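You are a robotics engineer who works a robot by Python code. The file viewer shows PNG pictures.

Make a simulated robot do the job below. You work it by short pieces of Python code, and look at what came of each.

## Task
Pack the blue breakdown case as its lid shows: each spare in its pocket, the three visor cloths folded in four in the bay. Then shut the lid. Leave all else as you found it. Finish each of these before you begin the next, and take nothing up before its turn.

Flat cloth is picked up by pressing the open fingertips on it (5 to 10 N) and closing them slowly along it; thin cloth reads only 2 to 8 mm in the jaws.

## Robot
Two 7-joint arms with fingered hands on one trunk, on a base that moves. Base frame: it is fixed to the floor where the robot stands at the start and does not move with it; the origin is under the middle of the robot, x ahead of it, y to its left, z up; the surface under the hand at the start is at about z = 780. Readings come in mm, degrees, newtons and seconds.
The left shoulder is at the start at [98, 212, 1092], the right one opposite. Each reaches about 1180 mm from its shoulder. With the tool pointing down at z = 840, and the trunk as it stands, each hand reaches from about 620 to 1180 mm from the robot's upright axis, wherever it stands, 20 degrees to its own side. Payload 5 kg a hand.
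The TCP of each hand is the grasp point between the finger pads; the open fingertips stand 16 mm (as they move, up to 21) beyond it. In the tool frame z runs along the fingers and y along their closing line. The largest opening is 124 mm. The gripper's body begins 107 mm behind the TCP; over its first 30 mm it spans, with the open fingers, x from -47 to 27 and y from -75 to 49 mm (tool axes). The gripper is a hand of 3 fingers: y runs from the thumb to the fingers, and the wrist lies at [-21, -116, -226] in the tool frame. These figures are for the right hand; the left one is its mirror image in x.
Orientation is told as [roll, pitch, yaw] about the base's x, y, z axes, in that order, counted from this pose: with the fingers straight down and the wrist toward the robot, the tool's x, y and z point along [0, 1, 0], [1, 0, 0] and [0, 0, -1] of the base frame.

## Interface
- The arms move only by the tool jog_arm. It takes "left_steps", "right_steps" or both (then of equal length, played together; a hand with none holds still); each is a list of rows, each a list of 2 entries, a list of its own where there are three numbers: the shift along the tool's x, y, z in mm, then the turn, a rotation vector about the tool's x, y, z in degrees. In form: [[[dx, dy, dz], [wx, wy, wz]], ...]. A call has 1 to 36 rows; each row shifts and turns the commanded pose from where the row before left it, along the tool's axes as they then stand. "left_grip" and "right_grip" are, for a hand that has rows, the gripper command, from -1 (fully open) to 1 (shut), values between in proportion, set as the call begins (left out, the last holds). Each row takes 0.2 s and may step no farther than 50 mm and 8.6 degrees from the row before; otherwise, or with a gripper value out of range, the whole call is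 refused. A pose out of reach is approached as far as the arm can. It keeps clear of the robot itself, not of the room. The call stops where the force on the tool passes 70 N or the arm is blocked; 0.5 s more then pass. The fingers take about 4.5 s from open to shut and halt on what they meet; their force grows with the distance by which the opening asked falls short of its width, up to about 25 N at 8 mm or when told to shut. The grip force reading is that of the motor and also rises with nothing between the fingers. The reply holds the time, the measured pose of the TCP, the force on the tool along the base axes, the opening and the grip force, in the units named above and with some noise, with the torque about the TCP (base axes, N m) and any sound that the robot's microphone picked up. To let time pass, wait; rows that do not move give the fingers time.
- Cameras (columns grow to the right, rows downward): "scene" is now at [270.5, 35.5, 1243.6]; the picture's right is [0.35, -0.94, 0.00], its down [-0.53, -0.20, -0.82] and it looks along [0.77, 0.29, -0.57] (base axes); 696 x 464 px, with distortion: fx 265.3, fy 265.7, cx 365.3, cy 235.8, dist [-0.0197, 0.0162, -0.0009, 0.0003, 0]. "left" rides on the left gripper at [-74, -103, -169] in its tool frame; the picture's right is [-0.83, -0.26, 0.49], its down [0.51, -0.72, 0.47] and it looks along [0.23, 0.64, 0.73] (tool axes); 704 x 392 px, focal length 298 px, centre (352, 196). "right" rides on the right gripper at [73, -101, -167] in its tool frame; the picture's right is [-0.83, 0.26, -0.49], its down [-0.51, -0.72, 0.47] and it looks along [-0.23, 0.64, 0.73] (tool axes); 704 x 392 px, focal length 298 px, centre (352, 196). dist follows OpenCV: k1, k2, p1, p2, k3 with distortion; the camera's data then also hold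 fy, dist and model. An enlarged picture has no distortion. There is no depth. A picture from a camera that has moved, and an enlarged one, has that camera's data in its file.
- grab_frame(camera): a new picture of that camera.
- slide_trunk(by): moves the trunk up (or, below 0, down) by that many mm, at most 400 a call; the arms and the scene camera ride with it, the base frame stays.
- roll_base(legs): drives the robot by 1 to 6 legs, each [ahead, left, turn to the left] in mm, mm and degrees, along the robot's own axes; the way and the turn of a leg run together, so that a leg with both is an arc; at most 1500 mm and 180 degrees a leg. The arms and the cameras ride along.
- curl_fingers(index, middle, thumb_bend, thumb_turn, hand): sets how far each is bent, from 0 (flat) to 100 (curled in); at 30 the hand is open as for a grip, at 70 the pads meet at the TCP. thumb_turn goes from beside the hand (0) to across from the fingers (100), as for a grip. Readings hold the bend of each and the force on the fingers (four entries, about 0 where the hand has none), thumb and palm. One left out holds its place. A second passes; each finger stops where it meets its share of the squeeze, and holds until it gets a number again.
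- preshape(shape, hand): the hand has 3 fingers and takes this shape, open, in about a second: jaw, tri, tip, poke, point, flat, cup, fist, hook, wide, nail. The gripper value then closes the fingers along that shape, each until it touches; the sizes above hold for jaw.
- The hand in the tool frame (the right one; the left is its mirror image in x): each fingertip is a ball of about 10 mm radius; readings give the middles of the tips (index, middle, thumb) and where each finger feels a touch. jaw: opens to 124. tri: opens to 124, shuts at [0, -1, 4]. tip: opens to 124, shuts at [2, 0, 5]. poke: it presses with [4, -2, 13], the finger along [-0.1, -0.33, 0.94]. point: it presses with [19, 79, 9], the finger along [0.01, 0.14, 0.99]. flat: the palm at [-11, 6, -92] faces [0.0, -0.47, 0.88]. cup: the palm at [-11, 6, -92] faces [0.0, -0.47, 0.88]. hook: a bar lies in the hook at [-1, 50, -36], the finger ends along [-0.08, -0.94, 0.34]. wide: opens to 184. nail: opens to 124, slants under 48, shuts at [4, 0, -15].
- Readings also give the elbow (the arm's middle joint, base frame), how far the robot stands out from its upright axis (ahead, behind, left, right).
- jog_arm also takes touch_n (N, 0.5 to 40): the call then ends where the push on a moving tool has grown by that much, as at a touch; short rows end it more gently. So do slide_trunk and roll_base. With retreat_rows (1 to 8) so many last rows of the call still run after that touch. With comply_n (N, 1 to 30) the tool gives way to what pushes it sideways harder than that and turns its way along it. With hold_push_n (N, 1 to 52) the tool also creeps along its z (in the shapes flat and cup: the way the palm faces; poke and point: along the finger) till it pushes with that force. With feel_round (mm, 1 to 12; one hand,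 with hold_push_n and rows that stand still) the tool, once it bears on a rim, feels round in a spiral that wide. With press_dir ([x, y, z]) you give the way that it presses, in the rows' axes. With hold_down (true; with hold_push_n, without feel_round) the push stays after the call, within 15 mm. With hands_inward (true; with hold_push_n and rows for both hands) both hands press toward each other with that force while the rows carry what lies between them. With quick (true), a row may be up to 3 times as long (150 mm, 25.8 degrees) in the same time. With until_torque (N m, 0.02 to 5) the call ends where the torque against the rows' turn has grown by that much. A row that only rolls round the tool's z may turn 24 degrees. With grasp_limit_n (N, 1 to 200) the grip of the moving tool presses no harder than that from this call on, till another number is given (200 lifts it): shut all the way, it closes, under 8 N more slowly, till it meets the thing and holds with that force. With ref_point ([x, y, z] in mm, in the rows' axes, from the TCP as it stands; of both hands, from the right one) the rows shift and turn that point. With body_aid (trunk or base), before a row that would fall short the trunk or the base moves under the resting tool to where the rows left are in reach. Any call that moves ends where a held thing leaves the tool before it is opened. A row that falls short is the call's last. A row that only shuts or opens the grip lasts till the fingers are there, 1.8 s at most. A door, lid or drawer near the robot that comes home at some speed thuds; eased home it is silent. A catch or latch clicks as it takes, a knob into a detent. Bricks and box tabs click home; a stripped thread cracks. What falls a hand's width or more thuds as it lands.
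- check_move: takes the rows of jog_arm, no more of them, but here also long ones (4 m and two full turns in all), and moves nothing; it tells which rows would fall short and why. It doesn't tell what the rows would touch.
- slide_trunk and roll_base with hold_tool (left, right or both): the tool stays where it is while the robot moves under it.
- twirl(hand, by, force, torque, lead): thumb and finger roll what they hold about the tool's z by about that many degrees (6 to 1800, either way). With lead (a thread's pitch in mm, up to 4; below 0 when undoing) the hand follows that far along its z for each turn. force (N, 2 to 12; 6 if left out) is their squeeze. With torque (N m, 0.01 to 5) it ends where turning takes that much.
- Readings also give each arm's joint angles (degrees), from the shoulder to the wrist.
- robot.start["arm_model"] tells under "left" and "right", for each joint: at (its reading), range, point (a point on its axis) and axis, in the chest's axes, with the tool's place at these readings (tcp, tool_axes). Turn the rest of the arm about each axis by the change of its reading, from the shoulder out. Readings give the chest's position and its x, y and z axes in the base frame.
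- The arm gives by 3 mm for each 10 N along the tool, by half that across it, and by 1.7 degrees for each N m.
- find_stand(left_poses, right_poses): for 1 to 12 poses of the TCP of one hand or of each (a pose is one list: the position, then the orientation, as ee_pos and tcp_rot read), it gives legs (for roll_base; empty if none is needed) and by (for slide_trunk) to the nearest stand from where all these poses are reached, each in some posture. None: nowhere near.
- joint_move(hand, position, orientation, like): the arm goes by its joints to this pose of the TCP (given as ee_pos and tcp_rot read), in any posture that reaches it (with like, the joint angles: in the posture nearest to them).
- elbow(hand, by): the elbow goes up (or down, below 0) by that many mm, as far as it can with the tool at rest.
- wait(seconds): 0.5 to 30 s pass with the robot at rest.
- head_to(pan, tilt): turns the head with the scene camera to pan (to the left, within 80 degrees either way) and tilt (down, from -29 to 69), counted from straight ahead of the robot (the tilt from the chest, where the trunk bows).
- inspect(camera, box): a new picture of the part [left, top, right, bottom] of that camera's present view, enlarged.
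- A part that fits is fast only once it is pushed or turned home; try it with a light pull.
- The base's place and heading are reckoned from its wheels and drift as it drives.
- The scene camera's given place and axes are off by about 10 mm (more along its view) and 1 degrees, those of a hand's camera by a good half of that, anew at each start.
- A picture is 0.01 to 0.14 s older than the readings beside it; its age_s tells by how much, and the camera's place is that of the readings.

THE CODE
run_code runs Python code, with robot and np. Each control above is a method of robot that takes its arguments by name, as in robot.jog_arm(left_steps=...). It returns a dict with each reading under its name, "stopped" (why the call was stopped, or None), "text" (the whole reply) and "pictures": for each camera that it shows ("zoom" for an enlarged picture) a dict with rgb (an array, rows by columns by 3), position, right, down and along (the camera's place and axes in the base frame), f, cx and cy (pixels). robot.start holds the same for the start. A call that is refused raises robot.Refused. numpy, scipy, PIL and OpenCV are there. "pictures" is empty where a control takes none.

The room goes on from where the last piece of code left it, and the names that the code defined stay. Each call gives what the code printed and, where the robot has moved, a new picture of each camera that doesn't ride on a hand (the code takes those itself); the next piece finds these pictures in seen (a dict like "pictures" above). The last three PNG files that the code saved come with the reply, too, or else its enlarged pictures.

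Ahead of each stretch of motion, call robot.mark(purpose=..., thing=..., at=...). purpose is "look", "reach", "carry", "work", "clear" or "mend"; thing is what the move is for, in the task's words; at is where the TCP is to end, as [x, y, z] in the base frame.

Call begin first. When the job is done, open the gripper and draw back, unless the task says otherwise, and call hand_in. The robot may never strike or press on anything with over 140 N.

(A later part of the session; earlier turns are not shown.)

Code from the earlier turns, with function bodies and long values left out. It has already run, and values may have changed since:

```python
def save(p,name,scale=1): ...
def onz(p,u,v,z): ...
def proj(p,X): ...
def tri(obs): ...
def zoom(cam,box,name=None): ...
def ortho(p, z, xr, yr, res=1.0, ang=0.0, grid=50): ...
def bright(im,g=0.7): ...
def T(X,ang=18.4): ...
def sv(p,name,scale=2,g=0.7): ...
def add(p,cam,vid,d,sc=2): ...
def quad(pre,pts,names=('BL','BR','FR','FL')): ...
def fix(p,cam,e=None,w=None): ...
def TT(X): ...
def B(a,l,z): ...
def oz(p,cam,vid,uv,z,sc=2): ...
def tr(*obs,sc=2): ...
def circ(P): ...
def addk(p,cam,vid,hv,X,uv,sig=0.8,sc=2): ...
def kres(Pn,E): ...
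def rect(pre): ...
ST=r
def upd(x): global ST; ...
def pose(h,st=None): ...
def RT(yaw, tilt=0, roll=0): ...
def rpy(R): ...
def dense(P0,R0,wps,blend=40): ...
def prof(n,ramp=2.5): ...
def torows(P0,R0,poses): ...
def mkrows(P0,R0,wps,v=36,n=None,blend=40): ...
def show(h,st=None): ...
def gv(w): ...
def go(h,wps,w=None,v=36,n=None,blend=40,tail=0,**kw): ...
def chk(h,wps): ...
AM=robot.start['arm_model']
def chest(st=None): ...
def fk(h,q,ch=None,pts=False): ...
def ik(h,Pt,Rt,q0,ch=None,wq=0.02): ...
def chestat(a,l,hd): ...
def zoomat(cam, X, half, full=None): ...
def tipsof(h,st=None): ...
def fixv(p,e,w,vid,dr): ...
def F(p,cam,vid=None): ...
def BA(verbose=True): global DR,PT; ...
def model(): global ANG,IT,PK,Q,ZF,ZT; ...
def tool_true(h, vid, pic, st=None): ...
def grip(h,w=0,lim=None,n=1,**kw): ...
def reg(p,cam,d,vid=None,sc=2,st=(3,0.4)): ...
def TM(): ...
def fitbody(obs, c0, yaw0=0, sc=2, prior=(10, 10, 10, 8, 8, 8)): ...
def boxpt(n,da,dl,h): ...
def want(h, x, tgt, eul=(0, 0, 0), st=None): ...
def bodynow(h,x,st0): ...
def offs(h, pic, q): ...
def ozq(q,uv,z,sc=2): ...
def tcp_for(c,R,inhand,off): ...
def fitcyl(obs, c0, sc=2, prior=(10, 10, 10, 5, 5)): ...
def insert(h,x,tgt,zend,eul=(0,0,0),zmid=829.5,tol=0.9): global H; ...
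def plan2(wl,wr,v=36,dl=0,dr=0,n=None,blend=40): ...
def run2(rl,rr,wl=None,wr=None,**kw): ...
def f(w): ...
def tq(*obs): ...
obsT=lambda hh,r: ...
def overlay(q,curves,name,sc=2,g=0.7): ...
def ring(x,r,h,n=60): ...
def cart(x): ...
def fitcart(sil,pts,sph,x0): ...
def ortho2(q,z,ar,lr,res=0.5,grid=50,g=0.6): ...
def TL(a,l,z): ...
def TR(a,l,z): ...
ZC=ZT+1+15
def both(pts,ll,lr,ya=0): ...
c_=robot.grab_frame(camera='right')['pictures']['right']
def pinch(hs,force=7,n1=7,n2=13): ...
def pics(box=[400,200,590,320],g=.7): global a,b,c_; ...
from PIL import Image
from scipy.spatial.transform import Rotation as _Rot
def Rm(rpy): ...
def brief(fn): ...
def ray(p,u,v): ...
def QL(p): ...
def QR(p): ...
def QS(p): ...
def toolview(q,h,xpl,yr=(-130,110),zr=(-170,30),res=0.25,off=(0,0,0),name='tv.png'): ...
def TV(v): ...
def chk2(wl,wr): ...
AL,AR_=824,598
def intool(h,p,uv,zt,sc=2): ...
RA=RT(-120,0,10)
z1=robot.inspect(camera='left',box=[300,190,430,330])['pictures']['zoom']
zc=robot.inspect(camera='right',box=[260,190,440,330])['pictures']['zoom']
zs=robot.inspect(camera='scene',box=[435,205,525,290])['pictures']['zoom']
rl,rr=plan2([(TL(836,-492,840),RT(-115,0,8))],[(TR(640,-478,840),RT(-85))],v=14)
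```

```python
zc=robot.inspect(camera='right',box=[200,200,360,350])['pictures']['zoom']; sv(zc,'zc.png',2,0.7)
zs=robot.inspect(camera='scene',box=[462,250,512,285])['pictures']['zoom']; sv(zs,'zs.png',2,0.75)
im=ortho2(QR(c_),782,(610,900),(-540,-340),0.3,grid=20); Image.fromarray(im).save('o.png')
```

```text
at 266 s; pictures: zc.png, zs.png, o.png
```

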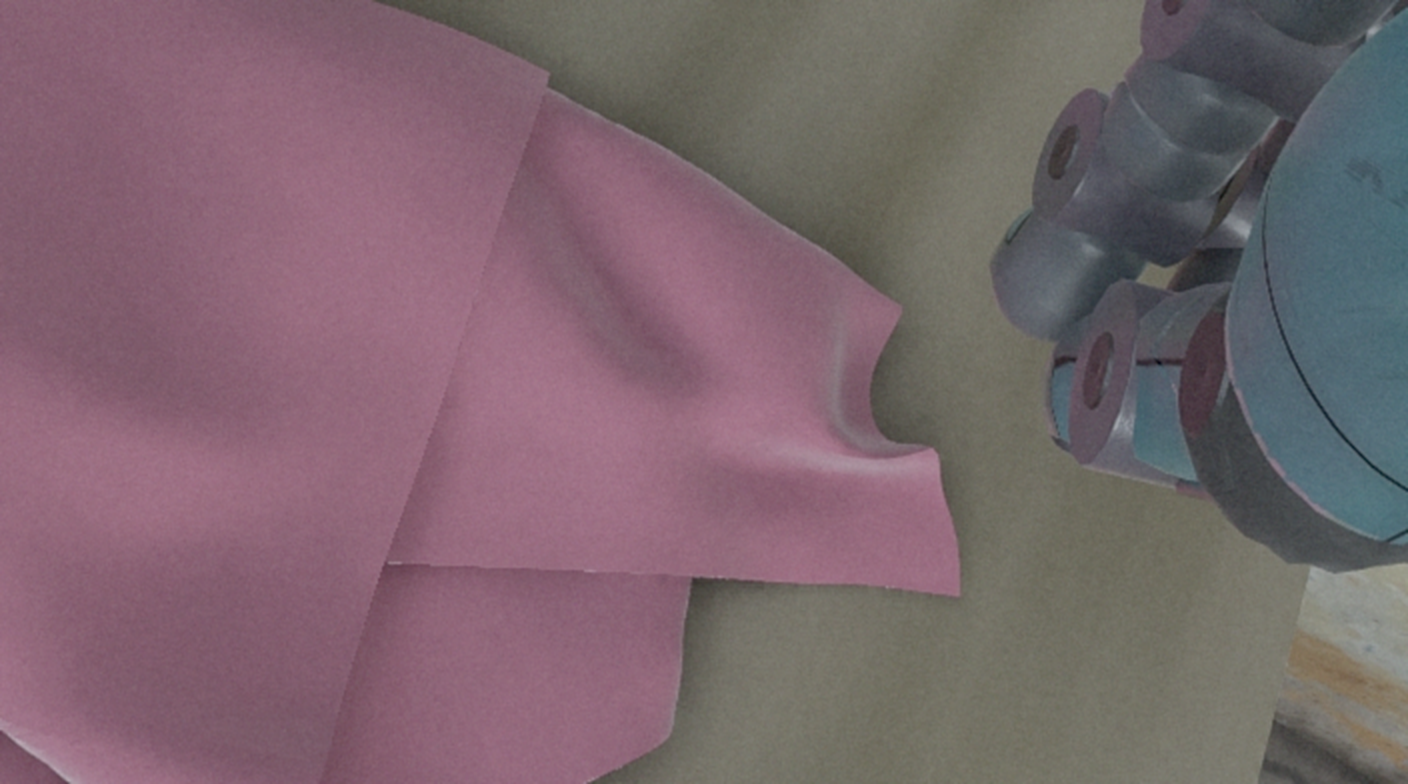

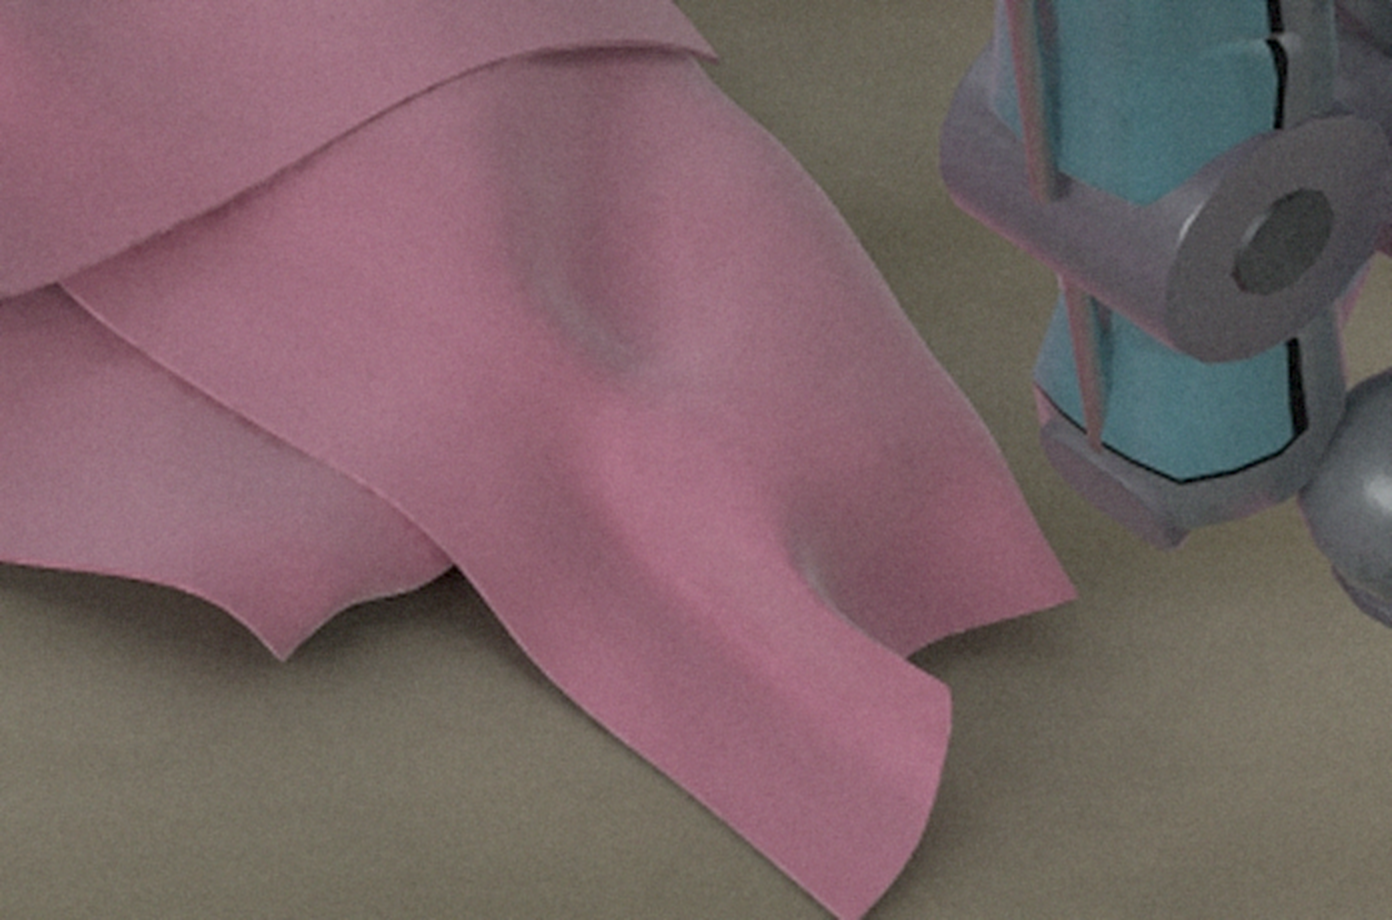

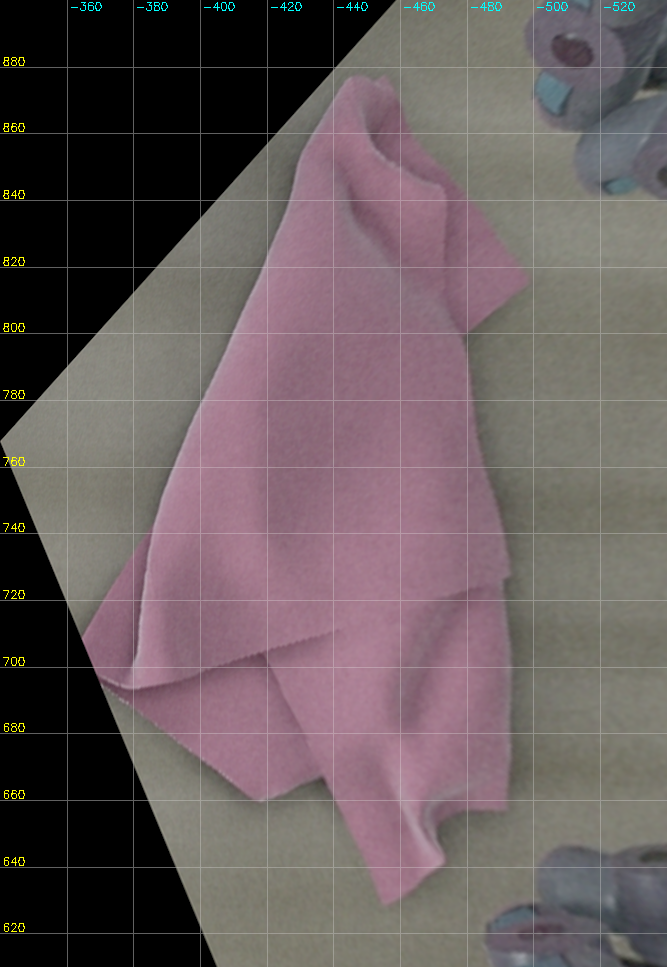

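```python
Pl,Rl=pose('left')
for yw,ro in [(0,55),(-20,60),(0,75),(-45,60),(20,60)]:
    print('right',yw,ro,chk2([(TL(760,-470,1105),RT(-60)),(TL(760,-470,1105),RT(-10))],[(TR(690,-640,880),RT(yw,0,ro)),(TR(690,-480,860),RT(yw,0,ro))]))
for yw,ro in [(0,-55),(-30,-60),(-60,-60),(30,-60),(-90,-60)]:
    print('left',yw,ro,chk2([(TL(700,-300,900),RT(yw,0,ro)),(TL(720,-420,860),RT(yw,0,ro))],[(TR(720,-470,1000),RT(-40,0,20)),(TR(720,-470,1100),RT(-20))]))
for yw in (-60,-75,-90):
    wl=[(TL(AL,-345,1030),RT(-80)),(TL(AL,-560,830),RT(-75)),(TL(AL,-500,900),RT(-85)),(TL(AL,-400,805),RT(-90))]
    wr=[(TR(AR_,-345,1030),RT(yw)),(TR(AR_,-560,830),RT(yw)),(TR(AR_,-500,900),RT(yw)),(TR(AR_,-400,805),RT(yw))]
    print('fold',yw,chk2(wl,wr))
```

```text
right 0 55 every row is in reach
right -20 60 every row is in reach
right 0 75 every row is in reach
right -45 60 every row is in reach
right 20 60 right hand would fall short: row 1, 2 (row 1: joint 7 at its end (1 is at the shoulder); short by 12.0 mm and 8.0 degrees; another posture of the arm reaches the last pose; with body_aid the robot looks for a place from which the rows are in reach)
left 0 -55 every row is in reach
left -30 -60 every row is in reach
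left -60 -60 every row is in reach
left 30 -60 every row is in reach
left -90 -60 left hand would fall short: row 2 (row 2: the arm is stretched; short by 4.0 mm and 0.0 degrees; the last pose is in reach with the trunk moved by -50.0 mm; with body_aid the robot looks for a place from which the rows are in reach)
fold -60 every row is in reach
fold -75 every row is in reach
fold -90 every row is in reach
at 266 s; pictures: scene
```

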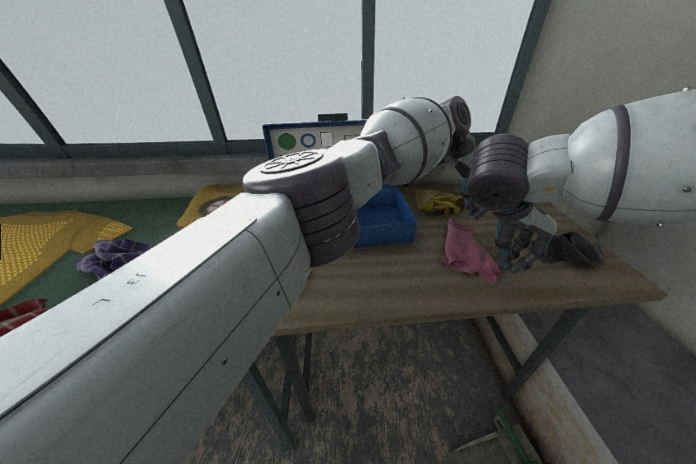

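```python
robot.mark(purpose='mend', thing='pink visor cloth: lift so that its corners hang free', at=list(map(float,TL(850,-449,ZC+2))))
rl,rr=plan2([(TL(848,-452,842),RT(-100)),(TL(850,-449,ZC+2.5),RT(-100))],
            [(TR(660,-560,890),RT(-55,0,25)),(TR(690,-620,900),RT(-20,0,60))],v=30,blend=20)
run2(rl,rr,wl=40,wr=44)
grip('left',0,n=7)
go('left',[(TL(835,-452,900),RT(-98))],v=24)
print(ST['left_finger_force'])
if ST['left_finger_force']>15:
    go('left',[(TL(775,-465,1040),RT(-70)),(TL(750,-470,1110),RT(-20))],v=26,tail=4)
pics([425,85,560,290],0.75)
```

```text
left t 270.6 T [ 851.9 -448.8  802.4] rpy [   0.3    0.2 -100.1] w 39.3 gf 0.0 F [0.3, 0.3, 0.1] stop None chest z 1104.4
right t 270.6 T [ 688.6 -622.1  899.3] rpy [ 60.1   0.1 -20.2] w 43.4 gf 0.0 F [0.5, 1.6, -0.9] stop None chest z 1104.4
left t 274.3 T [ 851.9 -448.9  802.8] rpy [   0.3    0.2 -100.1] w 0.0 gf 24.8 F [0.5, 0.1, 0.7] stop None chest z 1104.4
  tips [[-14.1, 7.7, 5.9], [17.3, 3.5, 5.6], [-1.7, -3.9, 4.4]] [0.0, 0.0, 0.0, 0.1, 0.0, 0.1]
left t 276.3 T [ 837.1 -451.2  905.8] rpy [ -0.   -0.1 -98.2] w 0.0 gf 24.7 F [-1.0, -0.1, -0.2] stop None chest z 1104.0
24.7
left t 280.9 T [ 753.  -469.6 1115.4] rpy [  0.1   0.3 -19.9] w 0.0 gf 25.2 F [0.5, 0.2, 0.0] stop None chest z 1103.1
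at 281 s; pictures: scene, a.png, c.png, b.png
```

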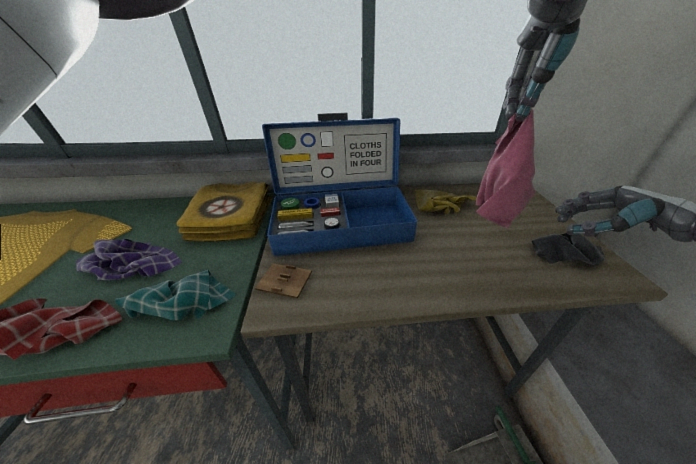

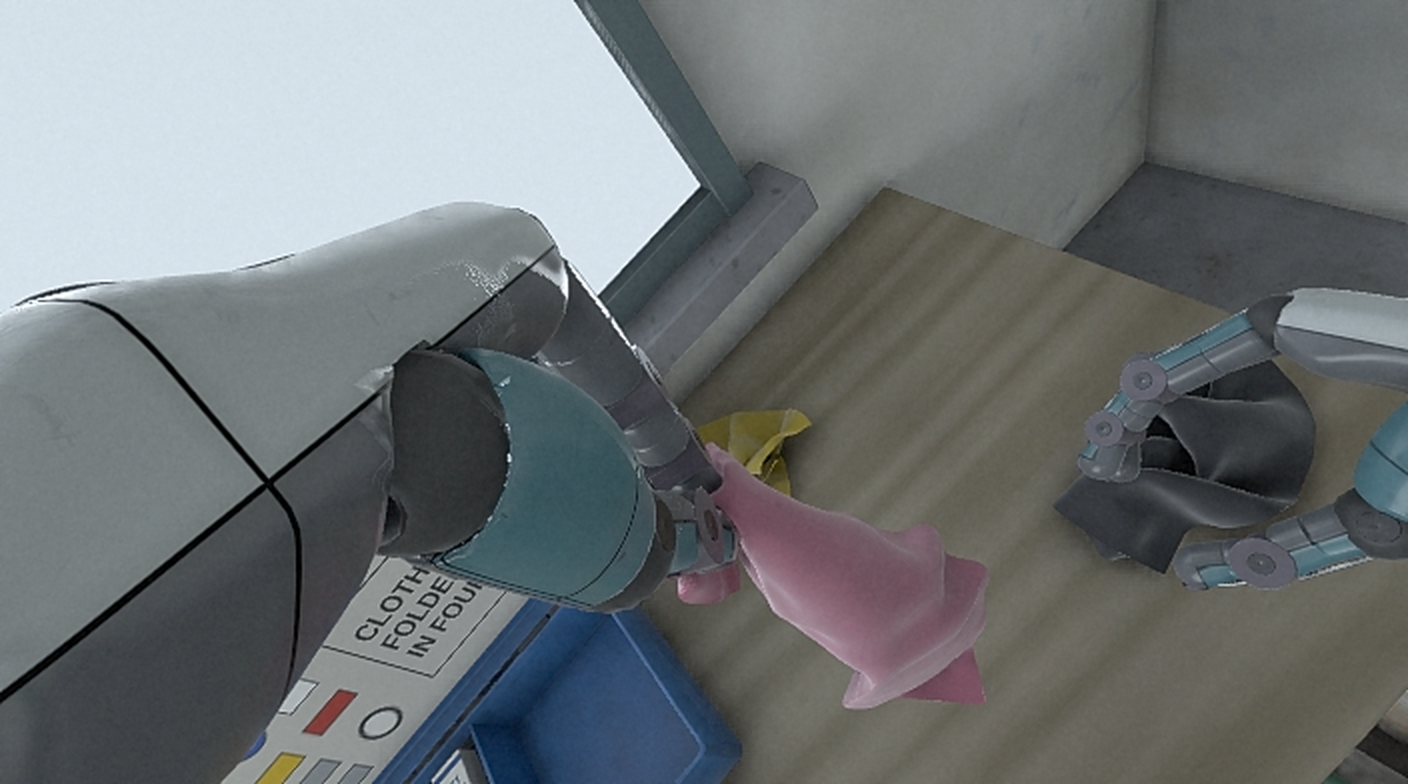

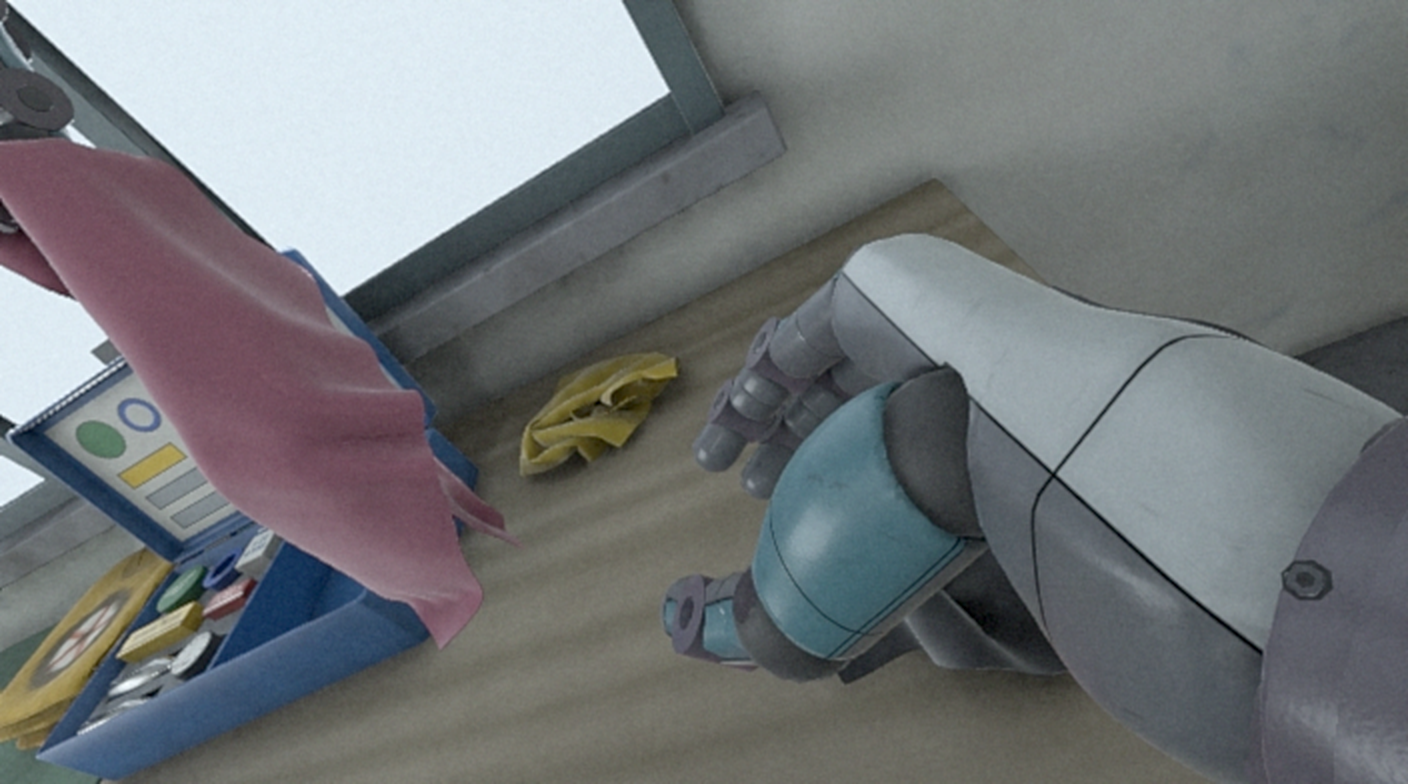

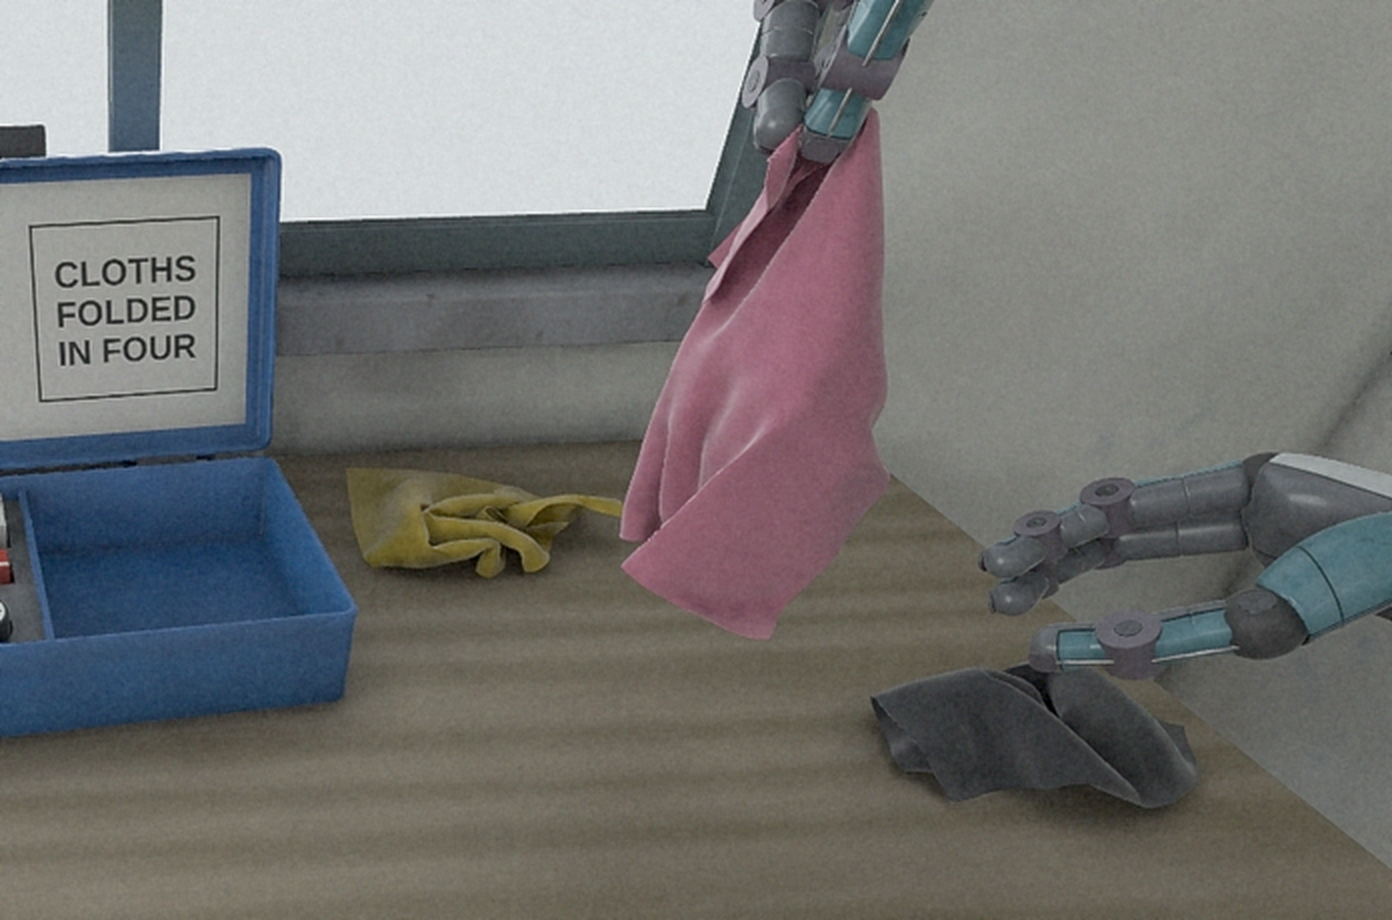

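```python
zs=robot.inspect(camera='scene',box=[465,160,545,235])['pictures']['zoom']; sv(zs,'zs.png',2,0.7)
zc=robot.inspect(camera='right',box=[90,170,290,340])['pictures']['zoom']; sv(zc,'zc.png',2,0.65)
z1=robot.inspect(camera='left',box=[330,210,520,370])['pictures']['zoom']; sv(z1,'z.png',2,0.7)
```

```text
at 281 s; pictures: zs.png, zc.png, z.png
```

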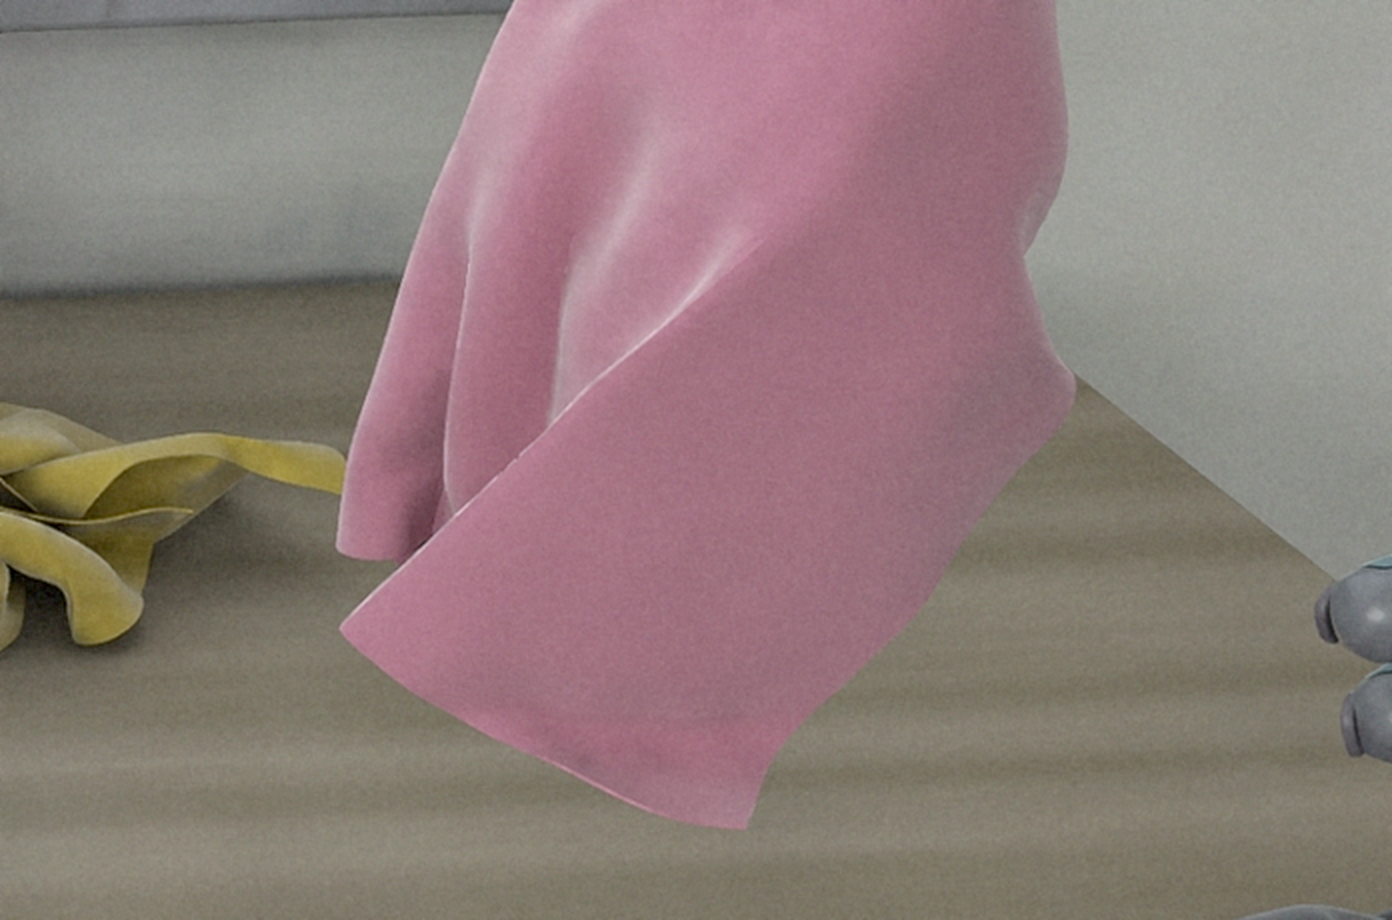

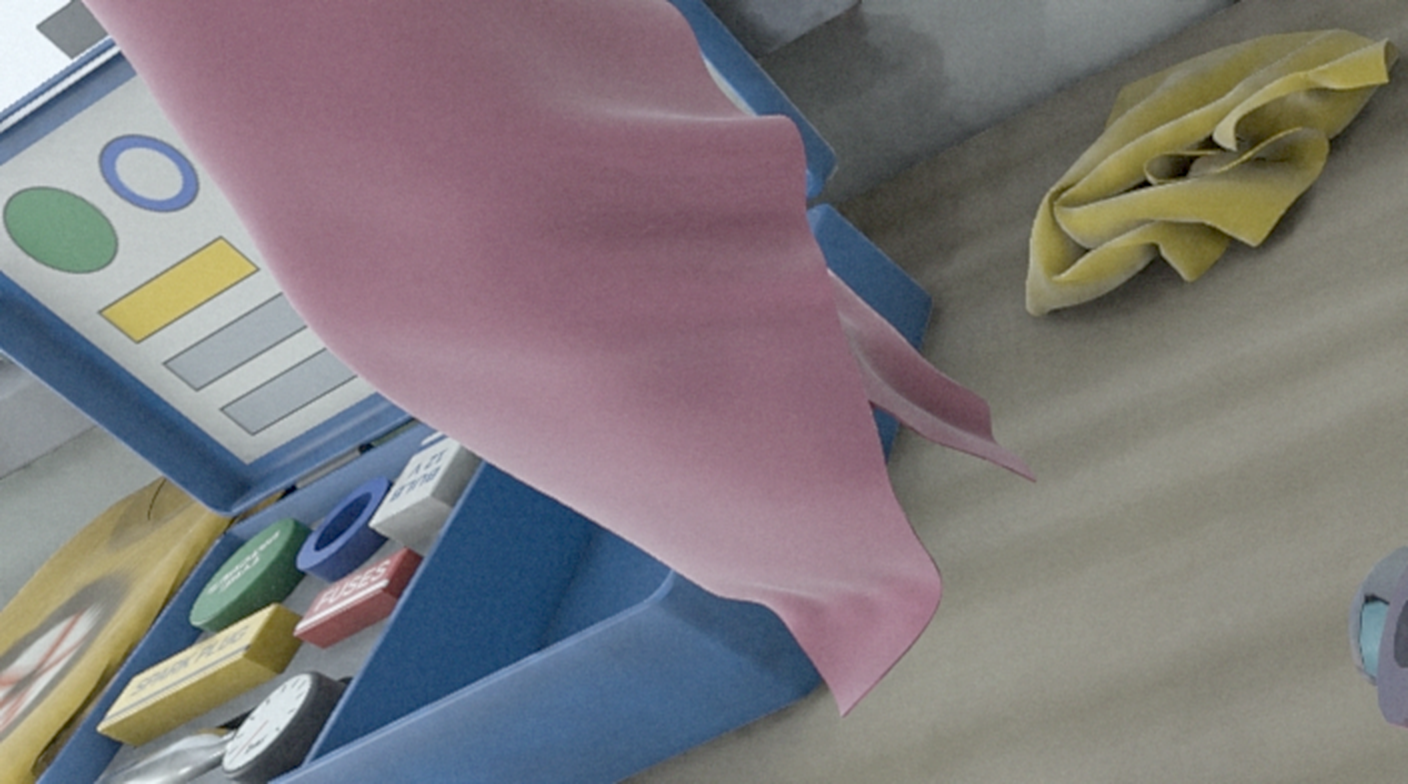

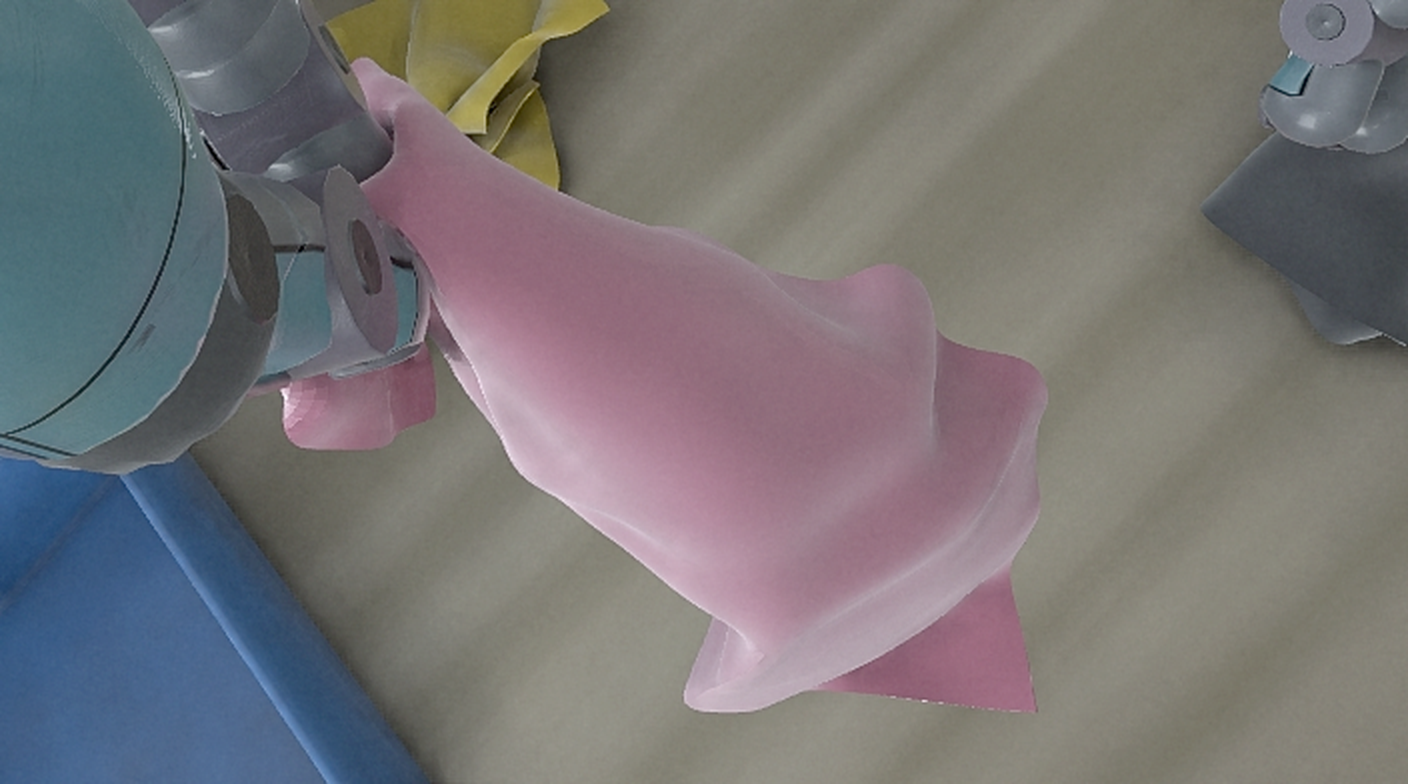

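```python
qs_=QS(zs); qc_=QR(zc); ql_=QL(z1)
print('C',tq((qs_,(747,829)),(qc_,(843,716)),(ql_,(1037,712))), tq((qs_,(747,829)),(qc_,(843,716))))
def curve3(qa_,pa_,qb_,pb_,n=200):
    pb_=np.array(pb_,float); t=np.linspace(0,len(pb_)-1,n); pts=np.c_[np.interp(t,range(len(pb_)),pb_[:,0]),np.interp(t,range(len(pb_)),pb_[:,1])]
    out=[]
    for uv in pa_:
        rs=[tq((qa_,uv),(qb_,tuple(p))) for p in pts]
        k=int(np.argmin([r[1][0] for r in rs])); out.append((np.round(rs[k][0]).tolist(),rs[k][1][0],np.round(pts[k]).tolist()))
    return out
CBr=[(843,716),(900,655),(935,610),(941,580),(915,520),(888,470),(870,400),(835,290),(805,205),(800,125)]
for r in curve3(qs_,[(760,785),(790,735),(850,680),(910,620),(985,500),(1072,410)],qc_,CBr): print('CB',r)
CDr=[(843,716),(810,660),(770,605),(715,595),(600,525),(420,420)]
for r in curve3(qs_,[(690,822),(640,805),(540,760),(430,705),(342,629)],qc_,CDr): print('CD',r)
CDl=[(1037,712),(920,700),(820,690)]
for r in curve3(qs_,[(690,822),(640,805),(540,760)],ql_,CDl): print('CD l',r)
print('D',[tq((qs_,uv),(qc_,(1036,481))) for uv in [(500,640),(560,650)]])
```

```text
C (array([ 683. , -481.9,  895.3]), [0.6, 0.7, 0.9]) (array([ 683.7, -481.6,  895.1]), [0.4, 0.4])
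CB ([697.0, -492.0, 893.0], 0.0, [914.0, 637.0])
CB ([705.0, -500.0, 898.0], 0.0, [939.0, 575.0])
CB ([704.0, -507.0, 910.0], 0.1, [923.0, 537.0])
CB ([704.0, -513.0, 922.0], 0.0, [900.0, 492.0])
CB ([710.0, -522.0, 943.0], 0.1, [866.0, 388.0])
CB ([711.0, -532.0, 959.0], 0.1, [839.0, 304.0])
CD ([689.0, -475.0, 893.0], 0.1, [837.0, 706.0])
CD ([695.0, -469.0, 892.0], 0.0, [825.0, 685.0])
CD ([709.0, -457.0, 893.0], 0.1, [796.0, 640.0])
CD ([721.0, -441.0, 898.0], 0.0, [742.0, 600.0])
CD ([729.0, -425.0, 910.0], 0.1, [658.0, 561.0])
CD l ([689.0, -475.0, 892.0], 0.1, [990.0, 707.0])
CD l ([696.0, -469.0, 892.0], 0.0, [949.0, 703.0])
CD l ([708.0, -457.0, 894.0], 0.0, [864.0, 694.0])
D [(array([ 761.1, -483.3,  872.1]), [9.4, 9.4]), (array([ 753.5, -490. ,  876.6]), [7.5, 7.5])]
at 281 s; pictures: none, as the robot has not moved
```

```python
TMx=TM() if np.ndim(TM())==2 else TM().as_matrix()
print(np.round(TMx,3), np.round(B(1,0,0)-B(0,0,0),3))
def frame(zt,yt):
    zt=np.array(zt,float); zt/=np.linalg.norm(zt); yt=np.array(yt,float); yt-=zt*(yt@zt); yt/=np.linalg.norm(yt)
    return TMx@np.c_[np.cross(yt,zt),yt,zt]
def chk1(h,w):
    P_,R_=pose(h); x_=robot.check_move(**{h+'_steps':torows(P_,R_,w)})
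    return '\n'.join(l for l in x_['text'].split('\n') if 'fingertips' not in l)
Cc=np.array([683.5,-482,895])
Rg=frame((0.5,0.86,0.08),(0.68,-0.3,-0.67))
RgT=TMx.T@Rg; print(np.round(RgT,2))
tcp=Cc+18*np.array([.75,-.65,.1])+7*np.array([.7,.7,-.06])
print(np.round(tcp,1))
for X in [Cc,(697,-492,893),(705,-500,898),(704,-507,910),(704,-513,922),(710,-522,943),(695,-469,892),(709,-457,893),(721,-441,898),(708,-480,900),(708,-480,915),(710,-480,935),(760,-485,872)]:
    print(X,np.round(RgT.T@(np.array(X)-tcp)))
pre=tcp-45*RgT[:,2]
print(chk1('right',[(TR(*pre),Rg),(TR(*tcp),Rg)]))
print(ik('right',TR(*tcp),Rg,np.array(ST['right_joint angles'])))
```

```text
[[ 1.  -0.2  0. ]
 [ 0.2  1.   0. ]
 [ 0.   0.   1. ]] [1.  0.2 0. ]
[[ 0.6  0.7  0.5]
 [-0.4 -0.3  0.9]
 [ 0.7 -0.7  0.1]]
[ 701.9 -488.8  896.4]
[ 683.5 -482.   895. ] [-14. -14.  -3.]
(697, -492, 893) [-4.  0. -5.]
(705, -500, 898) [ 7.  5. -8.]
(704, -507, 910) [ 18.  -2. -14.]
(704, -513, 922) [ 29.  -8. -18.]
(710, -522, 943) [ 52. -15. -21.]
(695, -469, 892) [-15.  -8.  13.]
(709, -457, 893) [-11.  -3.  31.]
(721, -441, 898) [-7. -4. 51.]
(708, -480, 900) [ 3. -1. 11.]
(708, -480, 915) [ 14. -11.  12.]
(710, -480, 935) [ 29. -23.  15.]
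(760, -485, 872) [13. 54. 30.]
every row is in reach
(array([ 138.6,   81.7, -123.6,  115. ,  -10.1,    2.8, -139.9]), np.float64(0.01743521381123341))
at 281 s; pictures: scene
```

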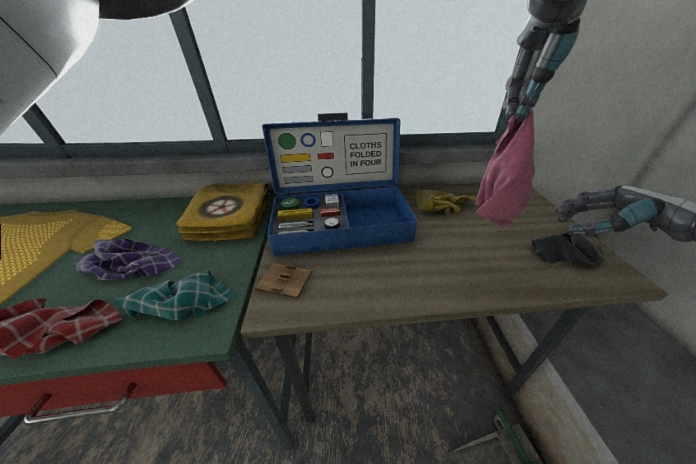

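```python
print(ST['right_joint angles'])
from scipy.spatial.transform import Slerp
def ikpath(h,wps,n=6,q=None):
    P_,R_=pose(h); q=np.array(ST[h+'_joint angles']) if q is None else q
    for P2,R2 in wps:
        sl=Slerp([0,1],_Rot.from_matrix([R_,R2]))
        for t in np.linspace(0,1,n+1)[1:]:
            q,e=ik(h,P_+(P2-P_)*t,sl(t).as_matrix(),q)
        print('  ',np.round(q),round(float(e),1)); P_,R_=P2,R2
    return q
for zt in [(0.5,0.86,0.08),(0.5,0.86,-0.05),(0.35,0.93,-0.03),(0.6,0.8,-0.05),(0.45,0.88,-0.15)]:
    Rg=frame(zt,(0.68,-0.3,-0.67)); RgT=TMx.T@Rg
    d1=RgT.T@(np.array([704,-510,916])-Cc); d2=RgT.T@(np.array([709,-457,893])-Cc)
    print(zt,'CB',round(np.degrees(np.arctan2(-d1[2],d1[0]))),'CD',round(np.degrees(np.arctan2(d2[0],d2[2]))))
    ikpath('right',[(TR(*(tcp-45*RgT[:,2])),Rg),(TR(*tcp),Rg),(TR(700,-560,1000),RT(-30,0,45)),(TR(700,-520,1100),RT(-30,0,10))])
```

```text
[136.2, 87.0, -112.6, 101.6, -36.2, 21.8, -170.9]
(0.5, 0.86, 0.08) CB 18 CD 5
   [ 133.   87. -117.  114.  -18.    8. -134.] 0.0
   [ 136.   82. -121.  115.  -20.    3. -131.] 0.0
   [ 169.   83. -130.  115. -100.   37. -102.] 0.0
   [ 169.   64. -114.  110. -100.   76. -106.] 0.0
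(0.5, 0.86, -0.05) CB 22 CD 10
   [ 141.   87. -122.  116.  -70.   13.  -84.] 0.0
   [ 143.   82. -124.  116.  -92.    9.  -60.] 0.0
   [ 157.   84. -116.  115. -101.   39. -102.] 0.0
   [ 169.   64. -114.  110. -100.   76. -106.] 0.0
(0.35, 0.93, -0.03) CB 30 CD 16
   [ 138.   84. -118.  108.  -32.   22. -124.] 0.0
   [ 139.   80. -120.  110.  -36.   16. -119.] 0.0
   [ 162.   84. -122.  115. -101.   38. -102.] 0.0
   [ 169.   64. -114.  110. -100.   76. -106.] 0.0
(0.6, 0.8, -0.05) CB 17 CD 6
   [ 137.   88. -117.  120. -115.   13.  -37.] 0.0
   [ 133.   83. -113.  120. -133.   14.  -17.] 0.0
   [ 150.   84. -109.  115. -101.   40. -102.] 0.0
   [ 163.   65. -107.  110. -101.   79. -107.] 0.0
(0.45, 0.88, -0.15) CB 28 CD 16
   [ 142.   86. -119.  114.  -73.   20.  -84.] 0.0
   [ 142.   81. -121.  115.  -86.   17.  -70.] 0.0
   [ 155.   84. -114.  115. -101.   39. -102.] 0.0
   [ 167.   64. -112.  110. -100.   77. -107.] 0.0
at 281 s; pictures: none, as the robot has not moved
```

```python
Rg=frame((0.46,0.88,-0.10),(0.72,-0.3,-0.62)); RgT=TMx.T@Rg
robot.mark(purpose='reach', thing='pink visor cloth: hanging corner', at=list(map(float,TR(*tcp))))
go('right',[(TR(*(tcp-45*RgT[:,2])),Rg)],v=22,tail=1)
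print(ST['right_joint angles'])
zs=robot.inspect(camera='scene',box=[465,160,585,255])['pictures']['zoom']; sv(zs,'zs.png',2,0.7)
c_=robot.grab_frame(camera='right')['pictures']['right']; sv(c_,'c.png',2,0.7)
z1=robot.inspect(camera='left',box=[400,220,620,390])['pictures']['zoom']; sv(z1,'z.png',2,0.7)
```

```text
right t 284.4 T [ 679.6 -530.4  899.5] rpy [ 82.3  37.9 -32.2] w 43.4 gf 0.1 F [0.6, 1.1, -0.5] stop None chest z 1103.1
[138.5, 86.8, -117.7, 114.6, -68.6, 14.8, -91.2]
at 284 s; pictures: scene, zs.png, c.png, z.png
```

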